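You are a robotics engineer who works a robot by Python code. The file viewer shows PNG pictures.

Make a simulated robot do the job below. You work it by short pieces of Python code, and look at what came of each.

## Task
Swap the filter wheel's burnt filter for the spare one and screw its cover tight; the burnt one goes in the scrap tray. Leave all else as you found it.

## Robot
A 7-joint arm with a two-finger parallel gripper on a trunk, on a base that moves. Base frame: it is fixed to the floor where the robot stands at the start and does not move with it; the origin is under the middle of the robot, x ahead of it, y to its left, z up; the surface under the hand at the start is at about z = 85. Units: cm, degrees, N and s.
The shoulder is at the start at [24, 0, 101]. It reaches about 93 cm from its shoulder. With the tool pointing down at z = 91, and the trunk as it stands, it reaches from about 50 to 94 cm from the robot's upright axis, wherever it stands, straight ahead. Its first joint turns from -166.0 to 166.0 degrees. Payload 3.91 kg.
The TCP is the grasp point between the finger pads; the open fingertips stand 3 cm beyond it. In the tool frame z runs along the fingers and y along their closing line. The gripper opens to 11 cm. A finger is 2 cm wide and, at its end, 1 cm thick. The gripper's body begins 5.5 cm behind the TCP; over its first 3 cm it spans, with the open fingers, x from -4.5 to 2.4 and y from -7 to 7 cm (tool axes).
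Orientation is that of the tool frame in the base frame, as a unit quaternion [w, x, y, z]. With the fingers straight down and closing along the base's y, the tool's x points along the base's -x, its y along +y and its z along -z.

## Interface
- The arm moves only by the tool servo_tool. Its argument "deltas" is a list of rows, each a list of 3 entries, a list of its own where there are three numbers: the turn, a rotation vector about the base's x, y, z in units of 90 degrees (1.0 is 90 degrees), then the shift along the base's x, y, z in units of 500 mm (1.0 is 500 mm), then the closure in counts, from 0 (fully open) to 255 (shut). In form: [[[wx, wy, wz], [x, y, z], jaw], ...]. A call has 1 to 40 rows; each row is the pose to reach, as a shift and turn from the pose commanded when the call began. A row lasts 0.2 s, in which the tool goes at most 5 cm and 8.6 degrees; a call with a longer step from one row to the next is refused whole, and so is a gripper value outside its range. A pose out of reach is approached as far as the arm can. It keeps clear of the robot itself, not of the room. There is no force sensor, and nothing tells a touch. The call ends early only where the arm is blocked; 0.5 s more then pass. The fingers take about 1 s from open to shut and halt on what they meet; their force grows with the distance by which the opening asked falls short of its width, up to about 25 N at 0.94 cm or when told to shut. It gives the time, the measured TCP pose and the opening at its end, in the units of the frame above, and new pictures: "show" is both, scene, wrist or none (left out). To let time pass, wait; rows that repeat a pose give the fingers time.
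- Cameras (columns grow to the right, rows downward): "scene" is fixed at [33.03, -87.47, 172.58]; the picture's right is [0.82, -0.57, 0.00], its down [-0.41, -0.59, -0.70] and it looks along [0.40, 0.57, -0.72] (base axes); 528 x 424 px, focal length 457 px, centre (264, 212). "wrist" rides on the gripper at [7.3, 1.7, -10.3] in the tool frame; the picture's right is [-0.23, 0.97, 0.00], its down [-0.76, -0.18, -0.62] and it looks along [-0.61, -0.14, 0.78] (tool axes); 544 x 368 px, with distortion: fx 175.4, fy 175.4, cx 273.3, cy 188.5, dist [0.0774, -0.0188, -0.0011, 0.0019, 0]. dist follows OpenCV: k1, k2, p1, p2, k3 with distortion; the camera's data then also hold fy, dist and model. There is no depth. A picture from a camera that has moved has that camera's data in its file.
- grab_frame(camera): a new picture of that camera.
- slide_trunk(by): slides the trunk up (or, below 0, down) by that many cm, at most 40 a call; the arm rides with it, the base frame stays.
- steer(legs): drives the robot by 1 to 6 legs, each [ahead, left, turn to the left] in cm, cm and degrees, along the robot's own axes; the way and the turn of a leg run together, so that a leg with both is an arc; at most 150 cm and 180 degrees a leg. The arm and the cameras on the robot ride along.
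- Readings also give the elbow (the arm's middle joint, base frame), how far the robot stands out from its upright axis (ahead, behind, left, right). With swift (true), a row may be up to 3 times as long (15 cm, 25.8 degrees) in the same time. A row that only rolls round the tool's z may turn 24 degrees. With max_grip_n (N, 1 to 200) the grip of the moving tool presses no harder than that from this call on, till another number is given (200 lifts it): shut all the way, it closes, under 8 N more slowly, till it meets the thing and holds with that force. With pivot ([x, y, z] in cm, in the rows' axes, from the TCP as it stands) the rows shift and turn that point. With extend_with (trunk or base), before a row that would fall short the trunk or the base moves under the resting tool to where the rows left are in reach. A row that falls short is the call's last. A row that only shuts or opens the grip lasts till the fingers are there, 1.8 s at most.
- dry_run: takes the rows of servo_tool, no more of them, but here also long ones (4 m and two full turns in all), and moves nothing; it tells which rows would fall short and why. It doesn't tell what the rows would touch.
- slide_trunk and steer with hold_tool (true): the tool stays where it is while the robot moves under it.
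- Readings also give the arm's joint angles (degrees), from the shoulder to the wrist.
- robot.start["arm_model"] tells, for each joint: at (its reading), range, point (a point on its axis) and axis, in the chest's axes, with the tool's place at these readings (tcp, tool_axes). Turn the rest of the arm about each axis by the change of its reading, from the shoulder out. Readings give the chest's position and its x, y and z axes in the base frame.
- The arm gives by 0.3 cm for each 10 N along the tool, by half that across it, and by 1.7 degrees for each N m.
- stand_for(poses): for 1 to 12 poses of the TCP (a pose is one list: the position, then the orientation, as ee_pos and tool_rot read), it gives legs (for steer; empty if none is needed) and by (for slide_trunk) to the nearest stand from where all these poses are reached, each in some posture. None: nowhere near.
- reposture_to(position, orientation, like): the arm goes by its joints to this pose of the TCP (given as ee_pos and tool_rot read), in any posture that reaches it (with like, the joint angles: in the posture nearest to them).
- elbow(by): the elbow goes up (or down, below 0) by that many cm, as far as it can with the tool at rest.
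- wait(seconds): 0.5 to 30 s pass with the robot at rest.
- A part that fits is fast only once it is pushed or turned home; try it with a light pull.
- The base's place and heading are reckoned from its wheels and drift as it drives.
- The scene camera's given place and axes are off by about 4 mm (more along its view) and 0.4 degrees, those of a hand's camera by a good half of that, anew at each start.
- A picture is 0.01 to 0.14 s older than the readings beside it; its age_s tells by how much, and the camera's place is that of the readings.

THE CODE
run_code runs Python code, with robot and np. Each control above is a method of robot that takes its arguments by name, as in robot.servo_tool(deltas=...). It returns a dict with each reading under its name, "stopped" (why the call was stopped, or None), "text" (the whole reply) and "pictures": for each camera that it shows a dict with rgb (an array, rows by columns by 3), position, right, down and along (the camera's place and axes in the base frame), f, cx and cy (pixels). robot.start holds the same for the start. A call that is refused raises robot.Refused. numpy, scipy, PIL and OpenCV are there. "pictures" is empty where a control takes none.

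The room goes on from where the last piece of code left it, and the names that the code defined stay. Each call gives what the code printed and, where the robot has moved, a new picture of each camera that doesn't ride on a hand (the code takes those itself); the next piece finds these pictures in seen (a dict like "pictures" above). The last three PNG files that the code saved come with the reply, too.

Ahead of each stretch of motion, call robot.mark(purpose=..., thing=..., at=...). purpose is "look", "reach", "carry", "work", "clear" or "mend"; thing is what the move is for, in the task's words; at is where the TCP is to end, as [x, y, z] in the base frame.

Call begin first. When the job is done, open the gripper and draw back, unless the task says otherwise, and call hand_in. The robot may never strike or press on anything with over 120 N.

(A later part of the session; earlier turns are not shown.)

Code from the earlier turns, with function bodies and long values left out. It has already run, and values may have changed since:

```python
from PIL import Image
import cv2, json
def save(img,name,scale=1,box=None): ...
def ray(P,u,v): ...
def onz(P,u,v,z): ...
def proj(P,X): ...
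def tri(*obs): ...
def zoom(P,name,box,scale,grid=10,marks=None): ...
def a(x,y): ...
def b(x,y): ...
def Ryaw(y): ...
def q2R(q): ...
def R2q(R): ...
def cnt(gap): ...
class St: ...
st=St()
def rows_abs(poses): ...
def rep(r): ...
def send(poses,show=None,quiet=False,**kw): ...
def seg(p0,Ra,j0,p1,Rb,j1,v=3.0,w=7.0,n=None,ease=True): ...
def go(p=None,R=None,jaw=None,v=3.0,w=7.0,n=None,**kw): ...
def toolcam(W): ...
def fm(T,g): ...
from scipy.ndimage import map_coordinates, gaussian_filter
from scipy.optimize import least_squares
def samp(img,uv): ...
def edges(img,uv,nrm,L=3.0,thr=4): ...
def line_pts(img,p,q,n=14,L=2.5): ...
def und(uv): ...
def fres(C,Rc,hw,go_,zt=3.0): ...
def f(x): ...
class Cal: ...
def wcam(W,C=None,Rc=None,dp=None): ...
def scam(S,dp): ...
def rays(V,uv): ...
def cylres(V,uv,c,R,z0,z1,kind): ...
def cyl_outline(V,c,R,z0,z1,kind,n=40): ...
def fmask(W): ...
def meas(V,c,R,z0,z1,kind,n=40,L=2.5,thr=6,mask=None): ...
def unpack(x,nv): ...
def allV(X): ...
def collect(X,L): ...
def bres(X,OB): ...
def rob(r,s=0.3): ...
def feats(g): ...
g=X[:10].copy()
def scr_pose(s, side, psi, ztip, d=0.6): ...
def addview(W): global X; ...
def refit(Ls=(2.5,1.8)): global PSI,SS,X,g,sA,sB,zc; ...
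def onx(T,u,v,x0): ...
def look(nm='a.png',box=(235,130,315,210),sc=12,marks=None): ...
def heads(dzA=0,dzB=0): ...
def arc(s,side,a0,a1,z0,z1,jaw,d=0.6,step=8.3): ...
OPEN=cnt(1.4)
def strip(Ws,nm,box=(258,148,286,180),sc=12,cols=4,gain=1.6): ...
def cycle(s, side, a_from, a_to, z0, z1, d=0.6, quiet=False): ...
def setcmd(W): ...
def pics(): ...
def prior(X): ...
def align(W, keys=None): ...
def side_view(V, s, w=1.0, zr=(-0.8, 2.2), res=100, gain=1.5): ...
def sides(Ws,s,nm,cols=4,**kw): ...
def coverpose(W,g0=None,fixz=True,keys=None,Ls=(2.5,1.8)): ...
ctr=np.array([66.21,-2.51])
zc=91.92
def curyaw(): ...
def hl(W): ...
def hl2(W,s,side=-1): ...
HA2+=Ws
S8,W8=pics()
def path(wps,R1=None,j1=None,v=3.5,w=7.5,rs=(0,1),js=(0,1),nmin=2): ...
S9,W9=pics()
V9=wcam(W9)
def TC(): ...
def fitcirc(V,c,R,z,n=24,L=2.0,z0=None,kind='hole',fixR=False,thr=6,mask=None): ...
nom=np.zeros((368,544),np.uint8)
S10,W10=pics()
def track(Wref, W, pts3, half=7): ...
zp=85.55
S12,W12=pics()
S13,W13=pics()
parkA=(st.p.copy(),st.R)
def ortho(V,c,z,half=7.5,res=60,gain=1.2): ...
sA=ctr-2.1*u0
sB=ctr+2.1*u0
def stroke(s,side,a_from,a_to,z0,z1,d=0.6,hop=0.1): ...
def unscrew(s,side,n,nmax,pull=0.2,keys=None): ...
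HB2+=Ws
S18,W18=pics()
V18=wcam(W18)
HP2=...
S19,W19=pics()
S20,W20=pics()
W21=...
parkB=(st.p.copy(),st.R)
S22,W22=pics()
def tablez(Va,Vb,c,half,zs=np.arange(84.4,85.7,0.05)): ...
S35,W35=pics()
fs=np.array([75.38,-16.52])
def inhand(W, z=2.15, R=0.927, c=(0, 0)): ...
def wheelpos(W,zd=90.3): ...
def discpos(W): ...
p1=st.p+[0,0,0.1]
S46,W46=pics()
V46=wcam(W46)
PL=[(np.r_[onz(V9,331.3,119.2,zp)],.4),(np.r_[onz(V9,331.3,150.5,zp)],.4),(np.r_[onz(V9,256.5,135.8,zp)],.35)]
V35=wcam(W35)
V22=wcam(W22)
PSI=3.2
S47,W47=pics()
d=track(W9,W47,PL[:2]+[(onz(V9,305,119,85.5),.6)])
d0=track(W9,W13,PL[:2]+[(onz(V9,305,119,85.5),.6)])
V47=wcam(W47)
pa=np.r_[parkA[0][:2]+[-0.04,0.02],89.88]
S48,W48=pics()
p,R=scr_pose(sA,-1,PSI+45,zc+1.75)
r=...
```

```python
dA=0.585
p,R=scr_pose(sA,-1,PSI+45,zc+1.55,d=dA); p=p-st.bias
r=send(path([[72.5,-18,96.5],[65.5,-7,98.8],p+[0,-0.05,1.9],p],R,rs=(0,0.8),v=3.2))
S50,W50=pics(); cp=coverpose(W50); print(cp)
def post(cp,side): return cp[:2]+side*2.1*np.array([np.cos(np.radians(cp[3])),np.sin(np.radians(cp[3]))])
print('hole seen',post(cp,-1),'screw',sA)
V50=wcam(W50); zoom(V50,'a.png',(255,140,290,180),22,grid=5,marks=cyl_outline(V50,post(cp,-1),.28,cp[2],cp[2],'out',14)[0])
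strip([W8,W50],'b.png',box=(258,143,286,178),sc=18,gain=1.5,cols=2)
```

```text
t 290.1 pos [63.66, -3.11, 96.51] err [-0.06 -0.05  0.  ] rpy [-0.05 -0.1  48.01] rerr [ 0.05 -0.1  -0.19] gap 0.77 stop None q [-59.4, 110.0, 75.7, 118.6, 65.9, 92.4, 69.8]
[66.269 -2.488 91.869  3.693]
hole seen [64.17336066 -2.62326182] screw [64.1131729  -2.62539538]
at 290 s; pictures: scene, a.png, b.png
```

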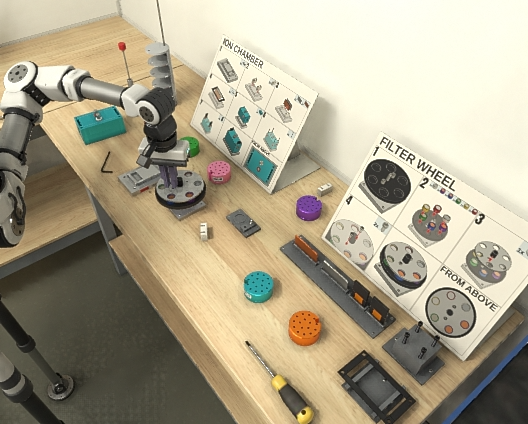

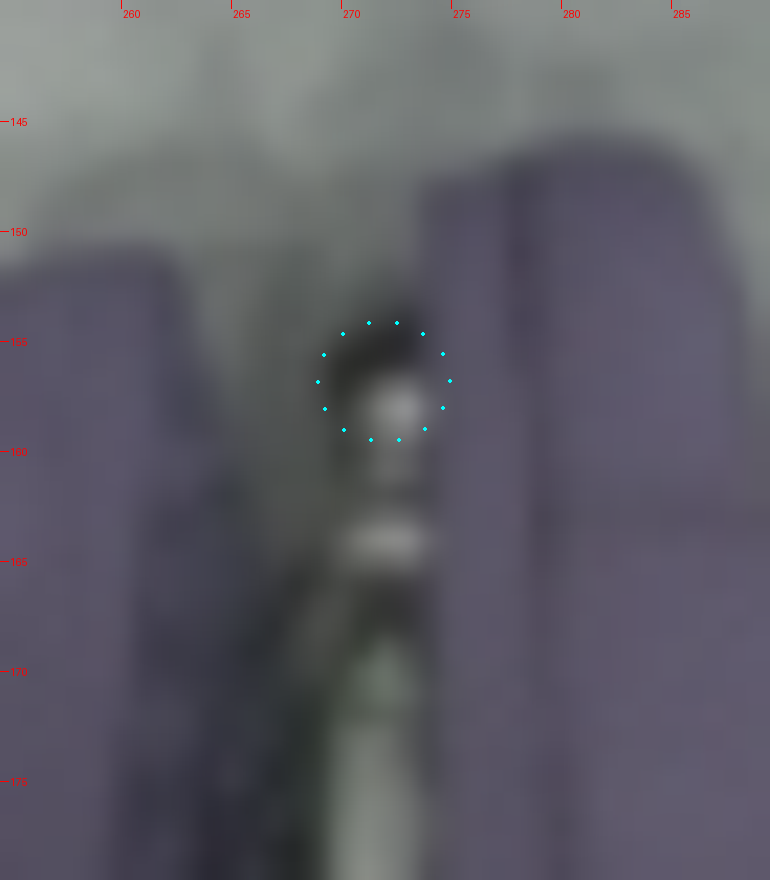

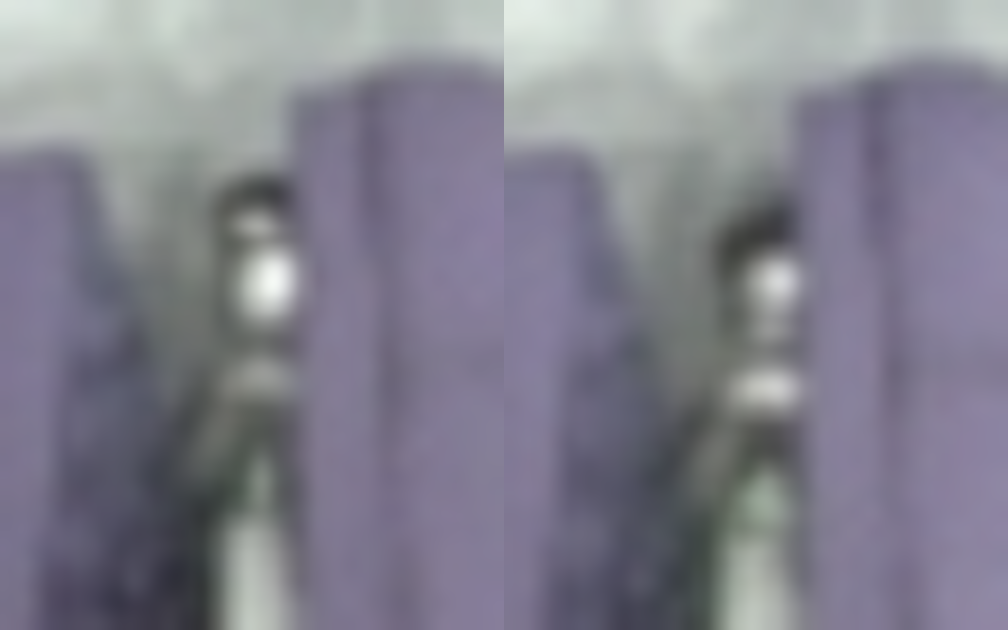

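```python
r=send(seg(st.p,st.R,255,st.p+[0.05,0.005,-0.3],st.R,255,n=1)+seg(st.p+[0.05,0.005,-0.3],st.R,255,st.p+[0.05,0.005,-1.05],st.R,255,n=4,ease=False))
S51,W51=pics(); cp=coverpose(W51); print(cp,'tips over cover',W51['ee'][2]-3-cp[2])
if zc-cp[2]<0.12:
    r=go(st.p+[0,0,-0.42],n=3)
    S52,W52=pics(); cp=coverpose(W52); print(cp,'tips over cover',W52['ee'][2]-3-cp[2])
    strip([W50,W51,W52,HA2[-2]],'b.png',box=(258,143,286,178),sc=12,gain=1.5,cols=4)
```

```text
t 291.4 pos [63.73, -3.08, 95.52] err [-0.04 -0.02  0.06] rpy [ 0.    0.   48.01] rerr [ 0.    0.   -0.19] gap 0.77 stop None q [-59.3, 109.3, 76.9, 119.1, 67.0, 91.5, 69.6]
[66.234 -2.484 91.889  3.69 ] tips over cover 0.5310000000000059
t 292.3 pos [63.76, -3.01, 95.22] err [-0.01  0.05  0.18] rpy [ 0.16 -0.2  47.9 ] rerr [ 0.26 -0.01 -0.3 ] gap 0.77 stop None q [-59.2, 109.1, 77.3, 119.3, 67.3, 91.4, 69.6]
[66.288 -2.522 91.775  3.739] tips over cover 0.22499999999999432
at 292 s; pictures: scene, b.png
```

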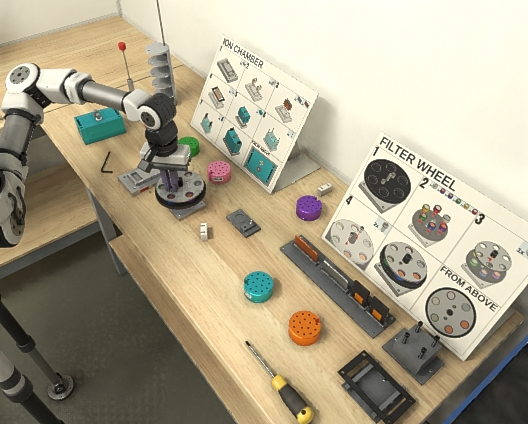

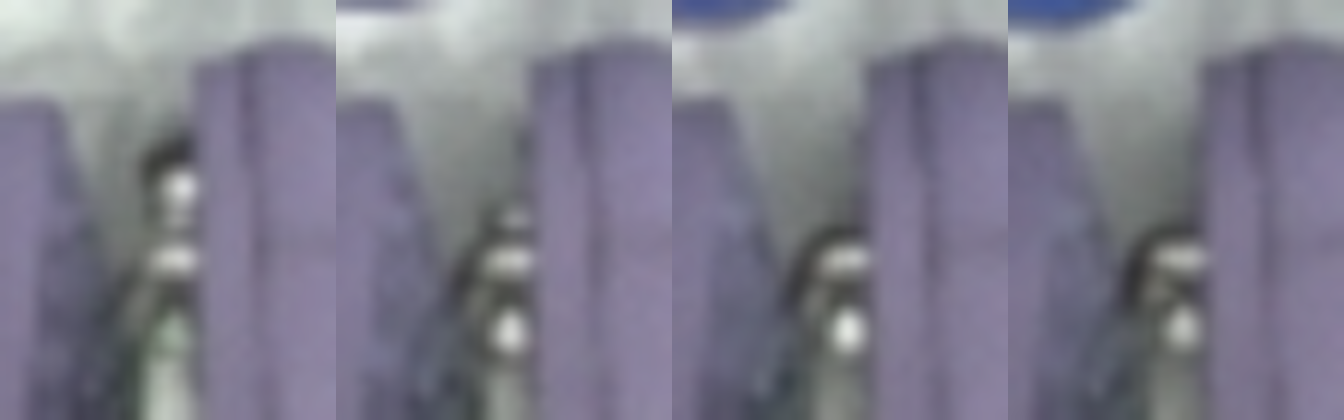

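```python
sA=np.array([64.13,-2.625]); sB=np.array([68.31,-2.395])
robot.mark(purpose='work',thing='near cover screw',at=list(map(float,scr_pose(sA,-1,PSI-45,zc+.1)[0])))
r=send(arc(sA,-1,45,-44,zc+0.08,zc+0.06,255,d=dA))
S53,W53=pics(); print(coverpose(W53)); TA=[W53]; TAo=[]; mA=1
def tstroke(s,side,z0,push,d=0.61,a0=45,a1=-44,hop=0.1):
    back=arc(s,side,curyaw()-PSI,a0,z0,z0,OPEN,d,step=8.45)
    back=[(p+[0,0,hop if i<len(back)-1 else 0],R,j) for i,(p,R,j) in enumerate(back)]
    pr=np.r_[st.p[:2],max(st.p[2],z0+3.04-0.02)]
    r=send([(pr,st.R,255),(pr,st.R,OPEN)][(0 if pr[2]-st.p[2]>0.15 else 1):]+back+[(back[-1][0],back[-1][1],255)],quiet=True)
    S,Wa=pics()
    fw=arc(s,side,a0,a1,z0-push,z0-push-0.02,255,d)
    r=send(fw,quiet=True)
    S,Wb=pics(); return r,Wa,Wb
def tighten(s,side,n,nmax,push=0.06):
    A=[];B=[]
    while n<nmax:
        z0=zc+max(0.14,0.24-0.01*n)
        r,Wa,Wb=tstroke(s,side,z0,push); n+=1; A.append(Wa);B.append(Wb); ca=coverpose(Wa); cb=coverpose(Wb)
        ha=Wa['ee'][2]-3-ca[2]; hb=Wb['ee'][2]-3-cb[2]
        ey=(q2R(r['tool_rot'])*st.R.inv()).as_rotvec(degrees=True)[2]
        print(n,'gap',Wa['gap'],r['finger_gap'],'tips',round(ha,3),round(hb,3),'cover',ca,cb,'yawerr',round(ey,2),r['stopped'])
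        if r['stopped'] or not 0.65<r['finger_gap']<0.95 or abs(cb[3]-3.3)>1.8: break
    return n,A,B
mA,A_,B_=tighten(sA,-1,mA,5); TAo+=A_; TA+=B_
print([hl(W) for W in [W52]+TAo]); print('on the way out',[hl(W)[0] for W in HA2[12:16]])
sides([W52]+TAo,sA,'a.png',zr=(-1.5,2.5),cols=5)
```

```text
t 294.9 pos [63.61, -2.3, 95.13] err [-0.08 -0.06  0.11] rpy [ -0.07  -0.15 -40.86] rerr [-0.15 -0.07 -0.06] gap 0.77 stop None q [-58.4, 100.8, 72.8, 119.6, 71.9, 99.1, 156.5]
[66.268 -2.543 91.76   3.185]
2 gap 0.77 0.77 tips 0.213 0.217 cover [66.251 -2.549 91.937  3.451] [66.257 -2.531 91.853  3.342] yawerr -0.06 None
3 gap 0.77 0.77 tips 0.195 0.187 cover [66.274 -2.518 91.945  3.481] [66.288 -2.555 91.873  3.321] yawerr -0.06 None
4 gap 0.77 0.77 tips 0.14 0.118 cover [66.211 -2.592 91.99   3.358] [66.212 -2.484 91.932  3.387] yawerr -0.06 None
5 gap 0.77 0.77 tips 0.25 0.235 cover [66.265 -2.53  91.87   3.289] [66.277 -2.545 91.805  3.421] yawerr -0.16 None
[(np.float64(-0.043), np.float64(-0.05), np.float64(0.217)), (np.float64(-0.057), np.float64(-0.057), np.float64(0.219)), (np.float64(-0.183), np.float64(-0.213), np.float64(0.199)), (np.float64(-0.054), np.float64(-0.069), np.float64(0.147)), (np.float64(-0.088), np.float64(-0.043), np.float64(0.249))]
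on the way out [np.float64(-0.09), np.float64(-0.069), np.float64(-0.015), np.float64(-0.021)]
[-0.08  0.02  0.14  0.05  0.02 -0.23]
[-0.04  0.04 -0.01  0.07  0.05 -0.09]
[-0.06  0.01 -0.02  0.06  0.08 -0.1 ]
[-0.    0.08 -0.06  0.04  0.05 -0.05]
[-0.05  0.02  0.05  0.03  0.01 -0.02]
at 321 s; pictures: scene, a.png
```

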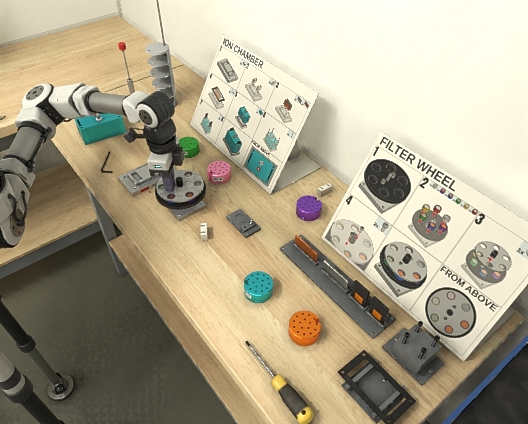

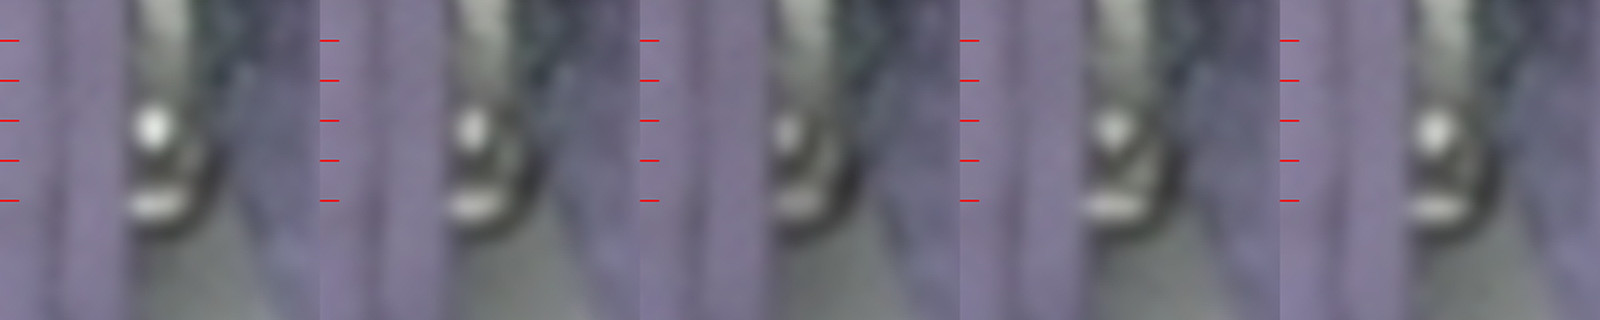

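```python
mA,A_,B_=tighten(sA,-1,mA,13); TAo+=A_; TA+=B_
def hl3(W,s,cx=(70,125),ry=(112,150)):
    V,dp=align(W); im=side_view(V,s,zr=(-1.5,2.5),gain=1).astype(float).mean(2)
    pr=im[ry[0]:ry[1],cx[0]:cx[1]].mean(1); w=np.clip(pr-(0.5*pr.max()+0.5*pr.min()),0,None); k=pr.argmax(); w[abs(np.arange(len(w))-k)>10]=0
    return round(float(2.5-(ry[0]+(w*np.arange(len(w))).sum()/w.sum())/50),3)
print('in ',[hl3(W,sA) for W in [W52]+TAo]); print('out',[hl3(W,sA) for W in HA2[:16]])
sides(A_,sA,'a.png',zr=(-1.5,2.5),cols=4)
```

```text
6 gap 0.77 0.77 tips 0.147 0.137 cover [66.248 -2.547 91.963  3.346] [66.259 -2.534 91.893  3.207] yawerr -0.06 None
7 gap 0.77 0.77 tips 0.202 0.203 cover [66.226 -2.574 91.898  3.346] [66.237 -2.514 91.817  3.288] yawerr 0.2 None
8 gap 0.78 0.77 tips 0.153 0.125 cover [66.244 -2.549 91.937  3.277] [66.253 -2.54  91.885  3.282] yawerr -0.16 None
9 gap 0.77 0.77 tips 0.178 0.183 cover [66.211 -2.589 91.902  3.155] [66.223 -2.52  91.817  3.179] yawerr -0.16 None
10 gap 0.77 0.77 tips 0.159 0.152 cover [66.23  -2.571 91.911  3.167] [66.236 -2.531 91.838  3.223] yawerr -0.06 None
11 gap 0.78 0.77 tips 0.088 0.103 cover [66.235 -2.543 91.972  3.357] [66.251 -2.545 91.877  1.915] yawerr -0.16 None
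12 gap 0.77 0.77 tips 0.085 0.093 cover [66.236 -2.555 91.975  2.006] [66.249 -2.532 91.887  1.995] yawerr -0.16 None
13 gap 0.78 0.77 tips 0.171 0.135 cover [66.249 -2.529 91.889  1.795] [66.257 -2.538 91.845  1.451] yawerr 0.2 None
in  [-0.029, -0.044, -0.008, -0.047, -0.086, -0.128, -0.136, -0.131, -0.145, -0.164, -0.185, -0.141, -0.187]
out [-0.307, -0.275, -0.253, -0.189, -0.217, -0.223, -0.202, -0.169, -0.132, -0.147, -0.115, -0.137, -0.08, -0.054, -0.014, -0.022]
[-0.04  0.04 -0.03  0.05  0.08 -0.04]
[-0.01  0.06  0.03  0.05  0.06 -0.04]
[-0.03  0.04 -0.01  0.05  0.03 -0.01]
[0.   0.07 0.02 0.01 0.02 0.05]
[-0.02  0.06  0.01  0.03  0.04  0.05]
[-0.03  0.03 -0.05  0.04  0.03 -0.05]
[-0.01  0.03 -0.01 -0.03  0.03  0.27]
[-0.02  0.01  0.05 -0.04  0.01  0.24]
at 373 s; pictures: scene, a.png
```

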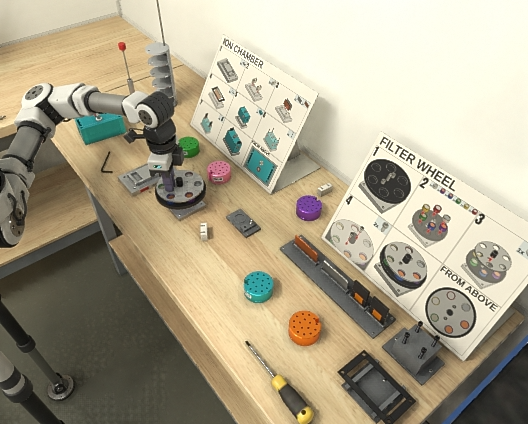

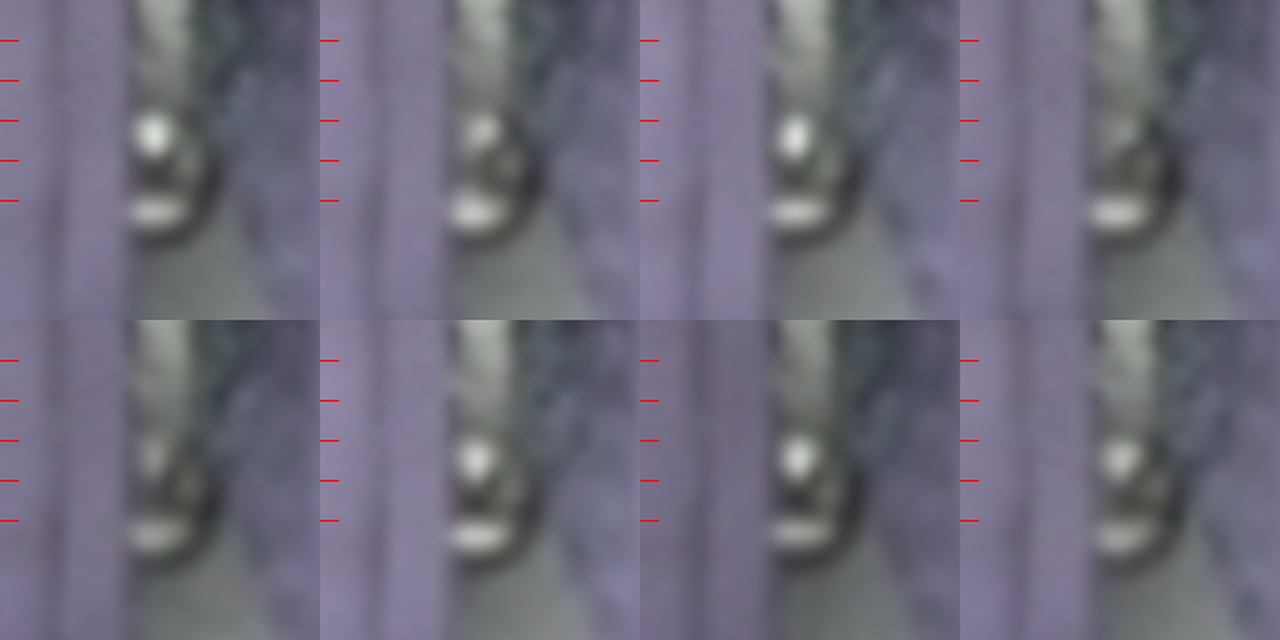

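```python
robot.mark(purpose='clear',thing='near cover screw',at=list(map(float,st.p+[0,0,3])))
p1=st.p+[0,0,0.12]
r=send([(p1,st.R,255),(p1,st.R,OPEN)]+seg(p1,st.R,OPEN,p1+[0,0,2.7],st.R,OPEN,n=3),quiet=True)
S54,W54=pics(); g[7]=np.radians(31.5); cp=coverpose(W54); print(cp,discpos(W54)); V54=wcam(W54)
print('hole B',post(cp,1),fitcirc(V54,post(cp,1),.28,cp[2],L=1.5))
zoom(V54,'a.png',(250,130,325,190),14,grid=5)
pb=np.r_[parkB[0][:2],89.95]
robot.mark(purpose='reach',thing='far cover screw',at=list(map(float,pb)))
r=send(path([[66,-7,98.6],[76.3,-19.2,94],pb+[0,0,1.5]],parkB[1],OPEN,rs=(0.05,0.85)))
S55,W55=pics(); V55=wcam(W55)
PL2=[HP2[0],HP2[1],(onz(V18,318,92,85.5),.5)]
PL3=[HP2[0],(onz(V18,262,100,86.3),.6),(onz(V18,336,125,zp),.4)]
print(track(W21,W55,[HP2[0],PL3[2]]),fitcirc(V55,[76.6,-20.25],.425,87.2,L=1.5))
Image.fromarray(ortho(V55,[76.615,-20.215],87.2,half=1.5,res=200,gain=1.3)).save('b.png')
```

```text
[66.193 -2.496 91.945  1.673] (array([66.257, -2.517,  6.75 ]), 56, np.float64(0.1))
Traceback (most recent call last):
  File "code27", line 10, in <lambda>
    o=least_squares(lambda v:np.r_[rob(cylres(V,e,v[:2],v[2],z0,z,kind)),(v[2]-R)*(1000 if fixR else 0.01)],v); v=o.x
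                                       ~~~~~~^^^^^^^^^^^^^^^^^^^^^^^^^^
  File "code8", line 19, in cylres
    o,d=rays(V,uv); A=o[:2]+d[:,:2]*((z0-o[2])/d[:,2:])-c[:2]; B=o[:2]+d[:,:2]*((z1-o[2])/d[:,2:])-c[:2]
        ~~~~^^^^^^
  File "code8", line 15, in rays
    if V.get('dist') is not None: d=und(uv)
                                    ~~~^^^^
  File "code7", line 33, in und
    p=cv2.undistortPointsIter(np.array(uv,float).reshape(-1,1,2),Kw,Dw,None,None,(3,100,1e-9)).reshape(-1,2)
      ~~~~~~~~~~~~~~~~~~~~~~~^^^^^^^^^^^^^^^^^^^^^^^^^^^^^^^^^^^^^^^^^^^^^^^^^^^^^^^^^^^^^^^^^
cv2.error: OpenCV(4.12.0) /io/opencv/modules/calib3d/src/undistort.dispatch.cpp:347: error: (-215:Assertion failed) CV_IS_MAT(_src) && CV_IS_MAT(_dst) && (_src->rows == 1 || _src->cols == 1) && (_dst->rows == 1 || _dst->cols == 1) && _src->cols + _src->rows - 1 == _dst->rows + _dst->cols - 1 && (CV_MAT_TYPE(_src->type) == CV_32FC2 || CV_MAT_TYPE(_src->type) == CV_64FC2) && (CV_MAT_TYPE(_dst->type) == CV_32FC2 || CV_MAT_TYPE(_dst->type) == CV_64FC2) in function 'cvUndistortPointsInternal'
at 374 s; pictures: scene
```

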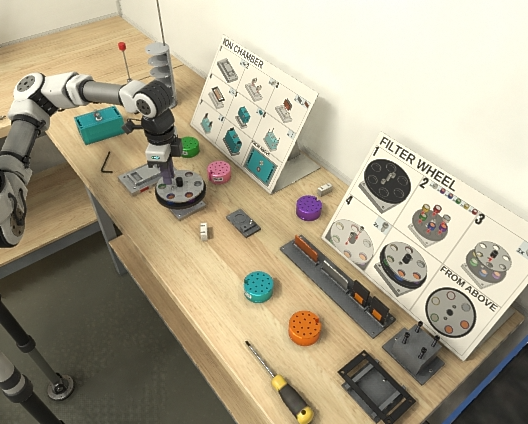

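```python
print('hole B',post(cp,1),fitcirc(V54,post(cp,1),.28,cp[2],L=1.5,mask=nom))
zoom(V54,'a.png',(250,130,325,190),14,grid=5)
pb=np.r_[parkB[0][:2],89.95]
robot.mark(purpose='reach',thing='far cover screw',at=list(map(float,pb)))
r=send(path([[66,-7,98.6],[76.3,-19.2,94],pb+[0,0,1.5]],parkB[1],OPEN,rs=(0.05,0.85)))
S55,W55=pics(); V55=wcam(W55)
Image.fromarray(ortho(V55,[76.615,-20.215],87.2,half=1.5,res=200,gain=1.3)).save('b.png')
PL3=[HP2[0],(onz(V18,336,125,zp),.4),(onz(V18,262,100,86.3),.6)]
print(track(W21,W55,PL3),fitcirc(V55,[76.6,-20.25],.425,87.2,L=1.5,mask=nom))
```

```text
hole B [68.29210483 -2.43469006] (array([68.303, -2.4  ,  0.268]), 23, np.float64(0.1))
t 376.6 pos [77.33, -20.18, 91.41] err [ 0.1  -0.01 -0.04] rpy [0.   0.11 3.9 ] rerr [-0.    0.11 -0.1 ] gap 1.4 stop None q [-22.4, 105.2, 90.6, 84.4, 74.7, 90.9, 114.1]
[ 0.093  0.015 -0.019] (array([ 76.57 , -20.259,   0.325]), 22, np.float64(0.18))
at 377 s; pictures: scene, a.png, b.png
```

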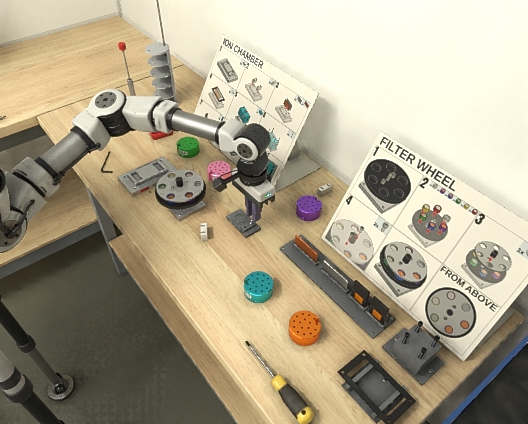

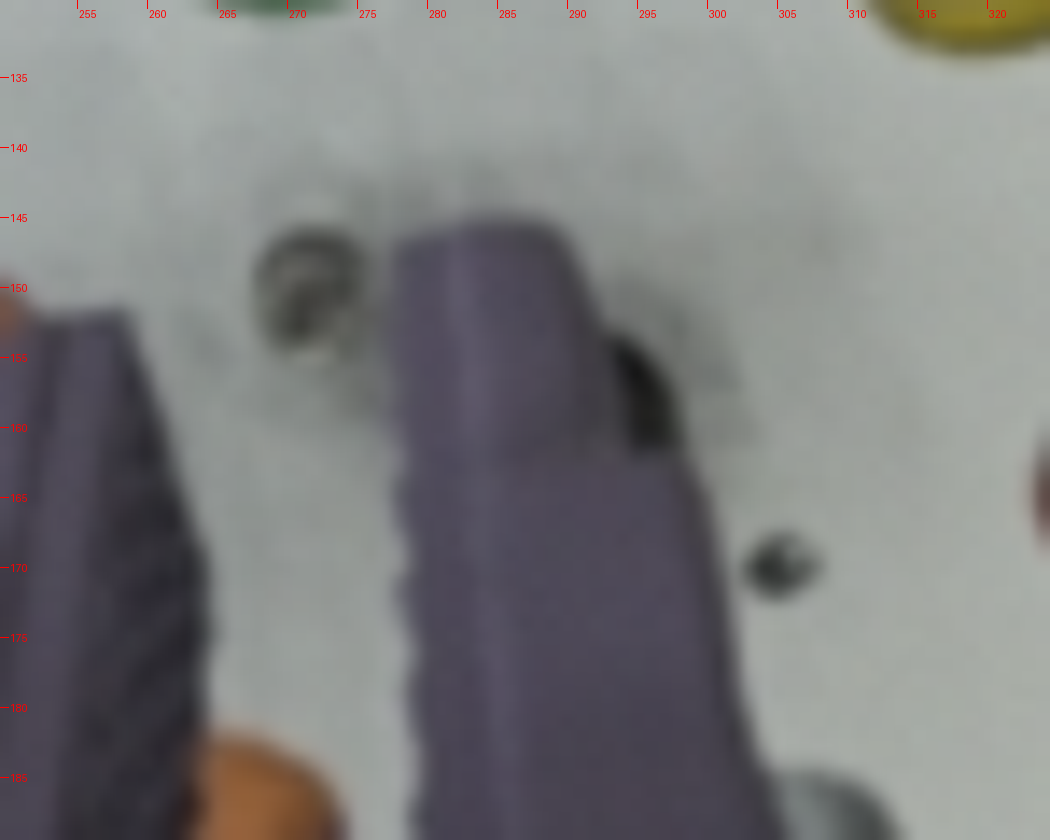

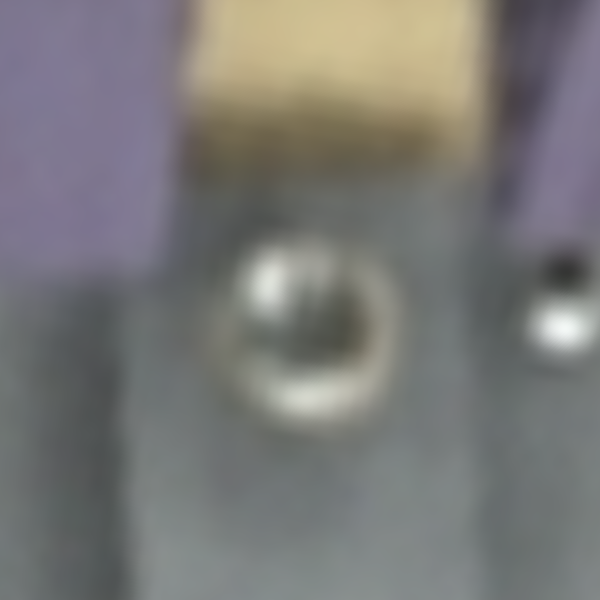

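```python
pb=np.r_[parkB[0][:2]+[-0.11,-0.02],89.95]
r=send(seg(st.p,st.R,OPEN,pb,st.R,OPEN,n=3)+[(pb,st.R,255)])
S56,W56=pics()
p,R=scr_pose(sB,1,PSI+45,zc+1.6,d=0.62)
robot.mark(purpose='carry',thing='far cover screw',at=list(map(float,p-[0,0,1.4])))
if 0.7<r['finger_gap']<0.9:
    r=go(st.p+[0,0,2.7],v=1.2)
    S57,W57=pics()
    strip([W18,W57,W21,W56],'a.png',box=(258,132,280,164),sc=15,gain=1.3,cols=4)
    def blob(W,box):
        I=W['rgb'][box[1]:box[3],box[0]:box[2]].astype(float).mean(2); w=np.clip(I-(0.6*I.max()+0.4*np.median(I)),0,None); yy,xx=np.mgrid[box[1]:box[3],box[0]:box[2]]
        return round((w*xx).sum()/w.sum(),2),round((w*yy).sum()/w.sum(),2)
    for W in(W18,W57): print(blob(W,(263,141,274,149)),blob(W,(263,149,274,153)),blob(W,(265,154,273,160)))
```

```text
t 378.3 pos [77.14, -20.18, 89.95] err [0.02 0.01 0.  ] rpy [-0.11  0.12  3.9 ] rerr [-0.12  0.11 -0.1 ] gap 0.77 stop None q [-22.7, 104.2, 91.5, 85.6, 75.7, 89.6, 113.4]
t 379.4 pos [77.2, -20.27, 92.52] err [ 0.08 -0.08 -0.13] rpy [-0.11  0.12  3.9 ] rerr [-0.12  0.11 -0.1 ] gap 0.78 stop None q [-22.4, 106.9, 90.7, 84.0, 73.1, 91.0, 114.4]
(np.float64(268.0), np.float64(145.69)) (np.float64(267.62), np.float64(149.99)) (np.float64(268.52), np.float64(158.38))
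(np.float64(268.26), np.float64(147.35)) (np.float64(268.0), np.float64(149.48)) (np.float64(269.0), np.float64(158.94))
at 379 s; pictures: scene, a.png
```

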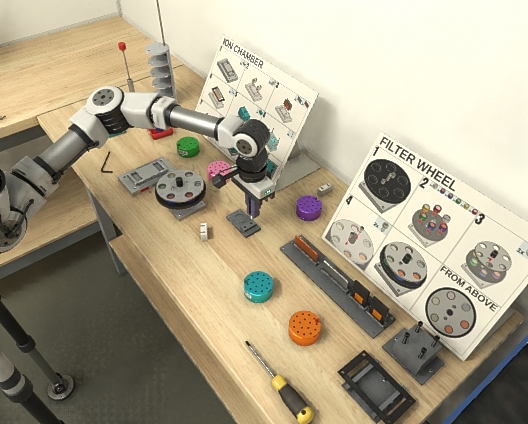

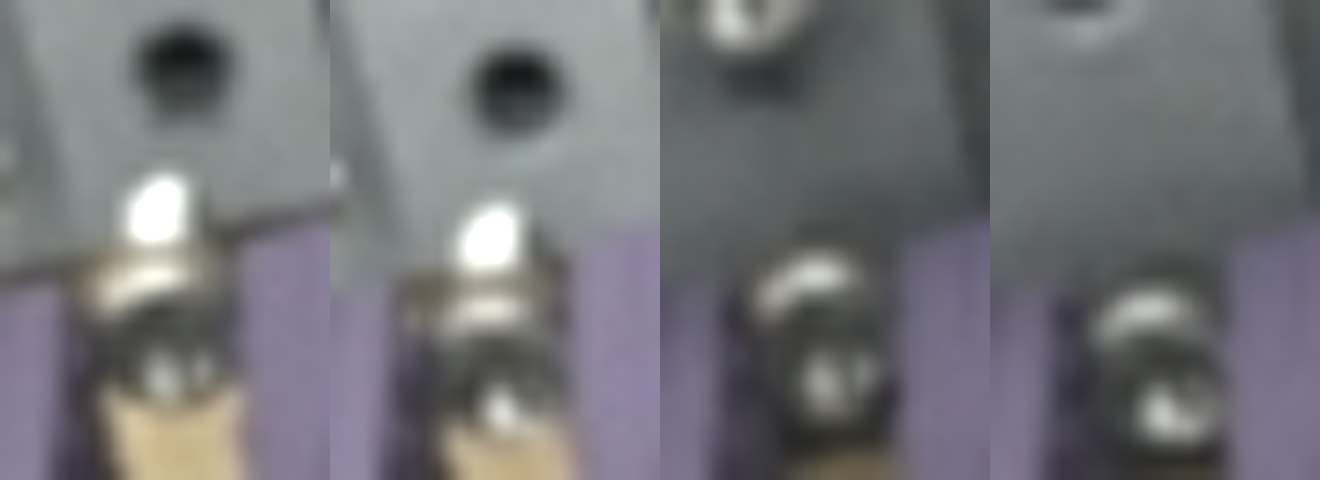

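```python
PL4=[HP2[0],(onz(V18,336,125,zp),.4),(onz(V18,255.8,142.8,zp),.2),(onz(V18,333,90,zp),.5)]
for W,nm in((W19,'19'),(W20,'20'),(W21,'21'),(W55,'55'),(W56,'56'),(W57,'57')):
    PP=[(np.r_[p[:2],zp],.42) for p,_ in PL]
    d=track(W9,W,PP); print(nm,d,(W['ee']+d).round(3))
Image.fromarray(np.vstack([np.hstack([ortho(wcam(W,dp=np.r_[track(W9,W,PP),0,0,0]),[75.6,-18.2],zp,half=5,res=60,gain=1.3) for W in (W21,W56)])])).save('a.png')
```

```text
19 [ 0.076 -0.074 -0.057] [ 77.309 -20.276  90.793]
20 [ 0.089 -0.08  -0.06 ] [ 77.322 -20.252  90.29 ]
21 [ 0.083 -0.061  0.015] [ 77.316 -20.233  89.865]
55 [ 0.189 -0.043 -0.03 ] [ 77.422 -20.215  91.38 ]
56 [ 0.061 -0.093 -0.09 ] [ 77.184 -20.285  89.82 ]
57 [ 0.171 -0.12  -0.027] [ 77.294 -20.312  92.583]
at 379 s; pictures: a.png
```

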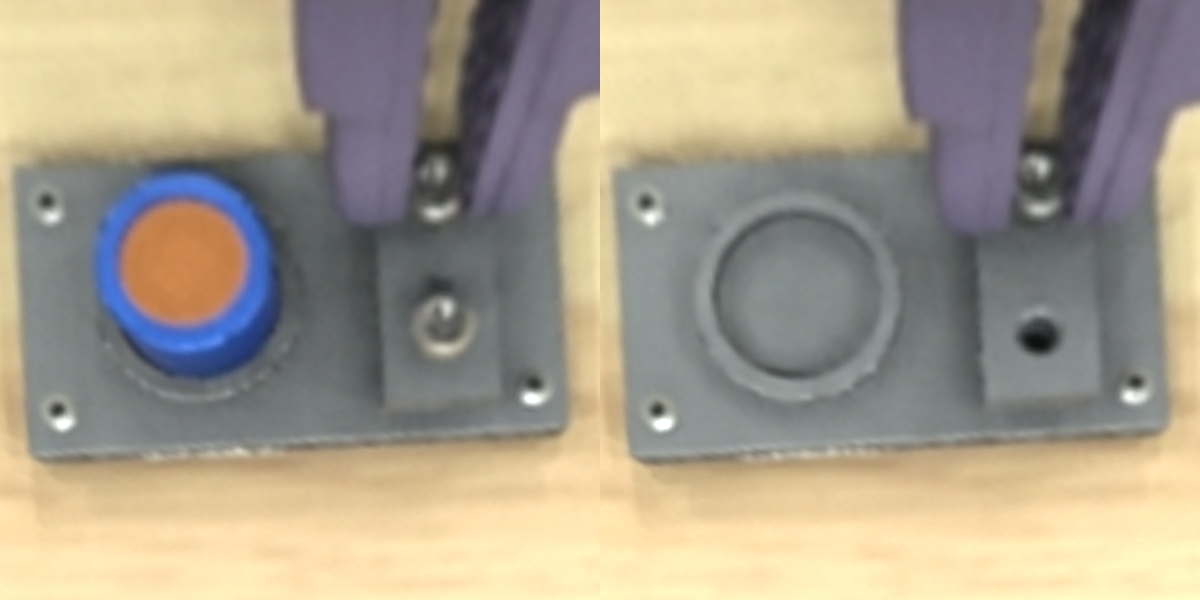

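```python
dB=0.48
p,R=scr_pose(sB+[0,-0.03],1,PSI+38,zc+1.6,d=dB); p=p-st.bias
r=send(path([[76,-18,96.5],[70,-6,98.8],p+[0.05,-0.05,1.9],p],R,rs=(0,0.8),v=3.2))
S58,W58=pics(); cp=coverpose(W58); V58=wcam(W58); print(cp,discpos(W58))
print('hole seen',post(cp,1),'post',post(np.r_[cp[:3],3.25],1),'screw',sB+[0,-0.03])
zoom(V58,'a.png',(250,125,290,170),20,grid=5,marks=cyl_outline(V58,post(cp,1),.28,cp[2],cp[2],'out',14)[0])
```

```text
t 382.1 pos [68.69, -2.21, 96.43] err [ 0.02 -0.1  -0.13] rpy [-0.07  0.15 40.96] rerr [-0.15  0.07 -0.24] gap 0.78 stop None q [-55.5, 109.5, 79.3, 109.2, 68.0, 93.1, 82.8]
[66.211 -2.431 91.927  1.848] (array([66.198, -2.384,  6.75 ]), 87, np.float64(0.07))
hole seen [68.30990778 -2.36327901] post [68.30762251 -2.31194515] screw [68.31  -2.425]
at 382 s; pictures: scene, a.png
```

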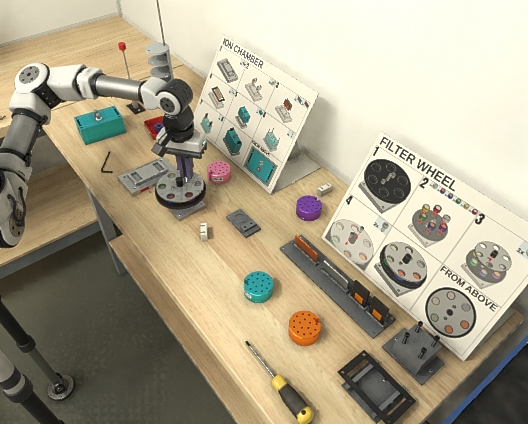

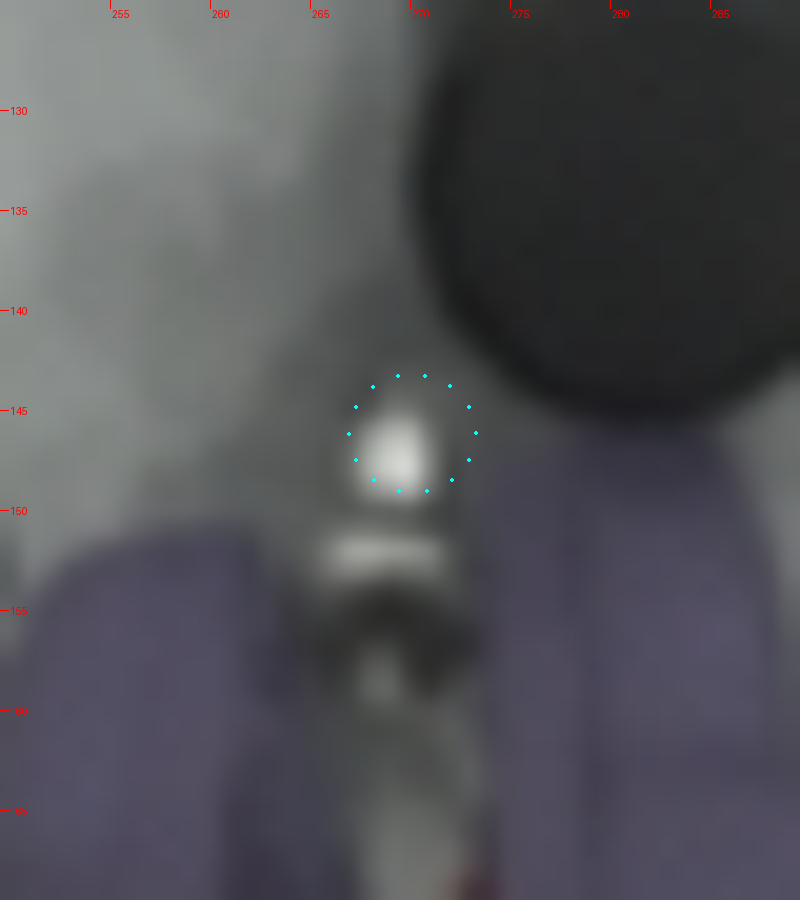

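```python
p0=st.p.copy()
rows=[(p0+d_,st.R,255) for d_ in([0,0.065,-0.2],[0,0.07,-0.45],[0,0.08,-0.65],[0,0.1,-0.85],[0,0.1,-1.05])]
r=send(rows)
S59,W59=pics(); cp=coverpose(W59); print(cp,'tips over cover',W59['ee'][2]-3-cp[2])
if zc-cp[2]<0.12:
    r=go(st.p+[0,0,-0.44],n=3)
    S60,W60=pics(); cp=coverpose(W60); print(cp,'tips over cover',W60['ee'][2]-3-cp[2])
    strip([W58,W59,W60,HB2[-2]],'b.png',box=(256,135,284,170),sc=12,gain=1.5,cols=4)
```

```text
t 383.5 pos [68.78, -2.05, 95.51] err [ 0.11 -0.04  0.  ] rpy [-0.07  0.15 40.96] rerr [-0.15  0.07 -0.24] gap 0.78 stop None q [-55.6, 108.7, 80.2, 109.8, 69.0, 92.3, 82.8]
[66.163 -2.474 91.908  1.932] tips over cover 0.5619999999999976
t 384.3 pos [68.69, -2.08, 95.22] err [ 0.02 -0.07  0.15] rpy [-0.07  0.15 40.96] rerr [-0.15  0.07 -0.24] gap 0.78 stop None q [-55.7, 108.5, 80.5, 110.0, 69.2, 92.1, 82.7]
[66.196 -2.486 91.738  1.927] tips over cover 0.2920000000000016
at 384 s; pictures: scene, b.png
```

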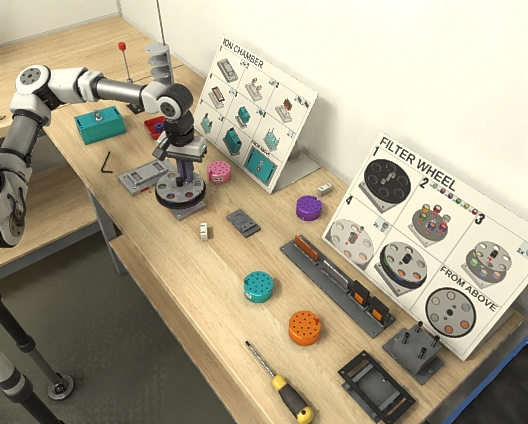

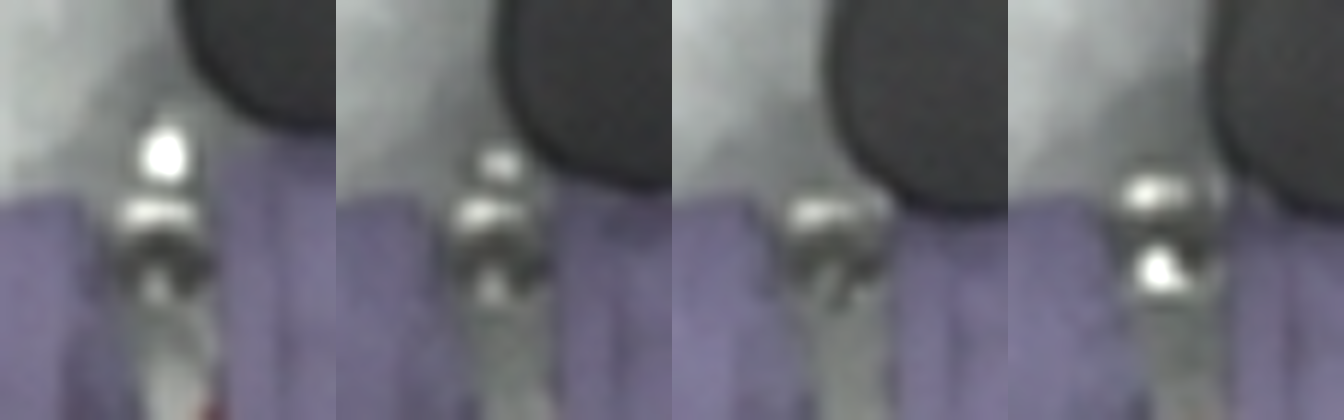

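```python
g[7]=np.radians(31.9); sB=np.array([68.31,-2.37])
robot.mark(purpose='work',thing='far cover screw',at=list(map(float,scr_pose(sB,1,PSI-45,zc+.1)[0])))
r=send(arc(sB,1,38,-38,zc+0.17,zc+0.15,255,d=dB))
S61,W61=pics(); print(coverpose(W61)); mB=1; TB=[W61]; TBo=[]; TBr=[]
def relyaw(Wa,Wb):
    # turn and shift of the hand from picture a to b, from the whole bench and cover
    A=gaussian_filter(Wa['rgb'].astype(np.float32).mean(2),1); B=gaussian_filter(Wb['rgb'].astype(np.float32).mean(2),1)
    m=(fmask(Wa)|fmask(Wb))==0; m=cv2.erode(m.astype(np.uint8),np.ones((9,9),np.uint8))>0; m[:6]=0; m[215:]=0; m[:,:30]=0; m[:,-30:]=0
    A=A-gaussian_filter(A,6); B=B-gaussian_filter(B,6); gm=np.hypot(*np.gradient(A)); m&=gm>np.percentile(gm[m],75)
    vv,uu=np.nonzero(m); Va=wcam(Wa); o,d=rays(Va,np.c_[uu,vv])
    P=o+d*((zc-o[2])/d[:,2:]); far=np.linalg.norm(P[:,:2]-ctr,axis=1)>6.3; P[far]=(o+d*((86-o[2])/d[:,2:]))[far]; ok=d[:,2]<-0.2; P=P[ok]; a_=A[vv,uu][ok]
    def f(x):
        uv=proj(wcam(Wa,dp=x[:6]),P); return np.r_[map_coordinates(B,[uv[:,1],uv[:,0]],order=1,mode='nearest')*(1+x[6])-a_,x[3:5]*200]
    return least_squares(f,np.full(7,1e-3),diff_step=None,loss='soft_l1',f_scale=2,x_scale=[.05]*3+[.1]*3+[.05],jac='3-point').x[:6]
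def tstroke(s,side,z0,push,Whold,d=0.62,a0=45,a1=-44,hop=0.1):
    r=send([(st.p,st.R,OPEN)],quiet=True); S,Wr=pics(); sp=relyaw(Whold,Wr)
    back=arc(s,side,curyaw()-PSI,a0,z0,z0,OPEN,d,step=8.45)
    back=[(p+[0,0,hop if i<len(back)-1 else 0],R,j) for i,(p,R,j) in enumerate(back)]
    r=send(back+[(back[-1][0],back[-1][1],255)],quiet=True); S,Wa=pics()
    r=send(arc(s,side,a0,a1,z0-push,z0-push-0.02,255,d),quiet=True); S,Wb=pics()
    return r,Wr,Wa,Wb,sp
def tighten(s,side,n,nmax,Whold,push=0.04,zmin=0.19):
    A=[];B=[];C=[]
    while n<nmax:
        z0=zc+max(zmin,0.3-0.012*n)
        r,Wr,Wa,Wb,sp=tstroke(s,side,z0,push,Whold); print('   spring-back after',n,sp.round(3)); n+=1; Whold=Wb
        A.append(Wa);B.append(Wb);C.append(Wr); ca=coverpose(Wa); cb=coverpose(Wb); g[7]=np.radians(30+cb[3])
        ha=Wa['ee'][2]-3-ca[2]; hb=Wb['ee'][2]-3-cb[2]
        print(n,'gap',Wa['gap'],r['finger_gap'],'tips',round(ha,3),round(hb,3),'cover',ca,cb,r['stopped'])
        if r['stopped'] or not 0.65<r['finger_gap']<0.95 or abs(cb[3]-ca[3])>1.5 or abs(sp[5])>0.15: break
    return n,A,B,C
mB,A_,B_,C_=tighten(sB,1,mB,9,TB[-1]); TBo+=A_; TB+=B_; TBr+=C_
hB=lambda W:hl3(W,sB,cx=(80,130),ry=(118,160))
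print('in ',[hB(W) for W in TBo]); 
sides(A_,sB,'a.png',zr=(-1.5,2.5),cols=4)
```

```text
t 386.8 pos [68.72, -2.71, 95.16] err [ 0.02 -0.07  0.05] rpy [  0.03  -0.11 -34.69] rerr [-0.03 -0.11  0.11] gap 0.78 stop None q [-53.0, 100.5, 75.2, 110.0, 75.0, 100.0, 155.0]
[66.195 -2.478 91.803  1.663]
   spring-back after 1 [ 0.009  0.014 -0.127  0.004  0.022 -0.354]
2 gap 0.78 0.8 tips 0.225 0.193 cover [66.243 -2.506 91.983  1.976] [66.242 -2.518 91.955  1.831] None
in  [-0.119]
[-0.03 -0.01 -0.07  0.09  0.07 -0.09]
at 393 s; pictures: scene, a.png
```

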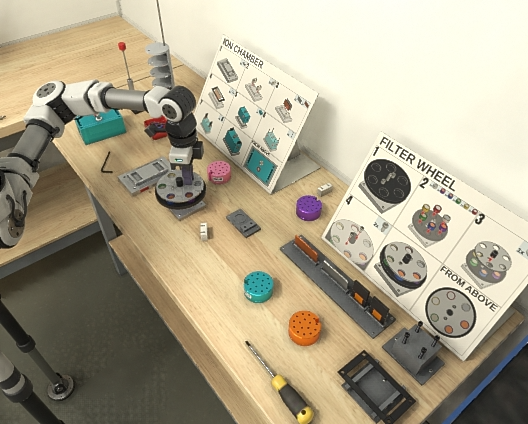

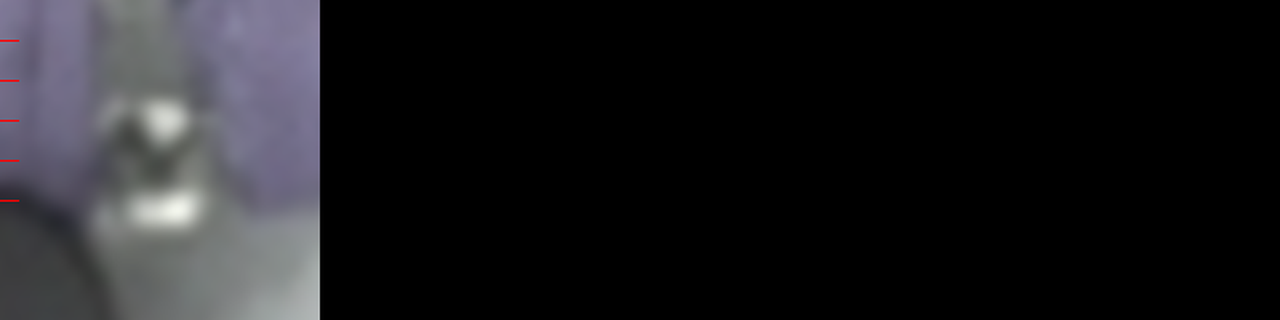

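```python
S,Wn=pics(); print(relyaw(TB[-1],Wn).round(3),Wn['age_s'],TB[-1]['age_s'],coverpose(Wn))
print(coverpose(W61),coverpose(TBr[0]))
```

```text
[-0.     0.    -0.    -0.002 -0.002 -0.   ] 0.04 0.04 [66.243 -2.518 91.96   1.819]
[66.195 -2.478 91.803  1.663] [66.189 -2.507 91.929  2.018]
at 393 s; pictures: none, as the robot has not moved
```

```python
def tighten(s,side,n,nmax,Whold,push=0.04,zmin=0.19,lim=9):
    A=[];B=[];C=[]
    while n<nmax:
        z0=zc+max(zmin,0.3-0.012*n)
        r,Wr,Wa,Wb,sp=tstroke(s,side,z0,push,Whold); print('   spring-back after',n,sp.round(3)); n+=1; Whold=Wb
        A.append(Wa);B.append(Wb);C.append(Wr); ca=coverpose(Wa); cb=coverpose(Wb); g[7]=np.radians(30+cb[3])
        ha=Wa['ee'][2]-3-ca[2]; hb=Wb['ee'][2]-3-cb[2]
        print(n,'gap',Wa['gap'],r['finger_gap'],'tips',round(ha,3),round(hb,3),'cover',ca,cb,r['stopped'])
        if r['stopped'] or not 0.65<r['finger_gap']<0.95 or abs(cb[3]-ca[3])>1.5 or abs(sp[5])>lim: break
    return n,A,B,C
mB,A_,B_,C_=tighten(sB,1,mB,6,TB[-1]); TBo+=A_; TB+=B_; TBr+=C_
print('in ',[hB(W) for W in TBo]); gs=g.copy(); g[7]=np.radians(29.9); print('out',[hB(W) for W in HB2[3:16]]); g=gs
sides(TBo,sB,'a.png',zr=(-1.5,2.5),cols=5)
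```

```text
spring-back after 2 [ 0.085 -0.085  0.008 -0.197 -0.154  0.202]
3 gap 0.78 0.78 tips 0.324 0.299 cover [66.242 -2.49  91.872  1.748] [66.254 -2.527 91.837  1.947] None
   spring-back after 3 [ 0.074 -0.07  -0.003 -0.33  -0.355  0.272]
4 gap 0.81 0.81 tips 0.277 0.235 cover [66.249 -2.488 91.907  1.734] [66.246 -2.525 91.889  1.919] None
   spring-back after 4 [ 0.035 -0.012  0.006 -0.033  0.028  0.157]
5 gap 0.77 0.77 tips 0.235 0.205 cover [66.238 -2.507 91.937  1.983] [66.235 -2.504 91.907  1.63 ] None
   spring-back after 5 [-0.006 -0.007 -0.002 -0.007 -0.002 -0.219]
6 gap 0.8 0.8 tips 0.237 0.215 cover [66.262 -2.469 91.923  1.789] [66.273 -2.54  91.885  1.888] None
in  [-0.118, -0.138, -0.164, -0.183, -0.203]
out [-0.429, -0.412, -0.383, -0.352, -0.348, -0.329, -0.298, -0.294, -0.265, -0.239, -0.2, -0.212, -0.154]
[-0.03 -0.01 -0.07  0.09  0.07 -0.05]
[-0.03 -0.02  0.05  0.02  0.04  0.1 ]
[-0.03 -0.02  0.01  0.07  0.08  0.1 ]
[-0.02 -0.01 -0.02  0.07  0.05 -0.06]
[-0.05 -0.04 -0.01  0.05  0.08  0.07]
at 420 s; pictures: scene, a.png
```

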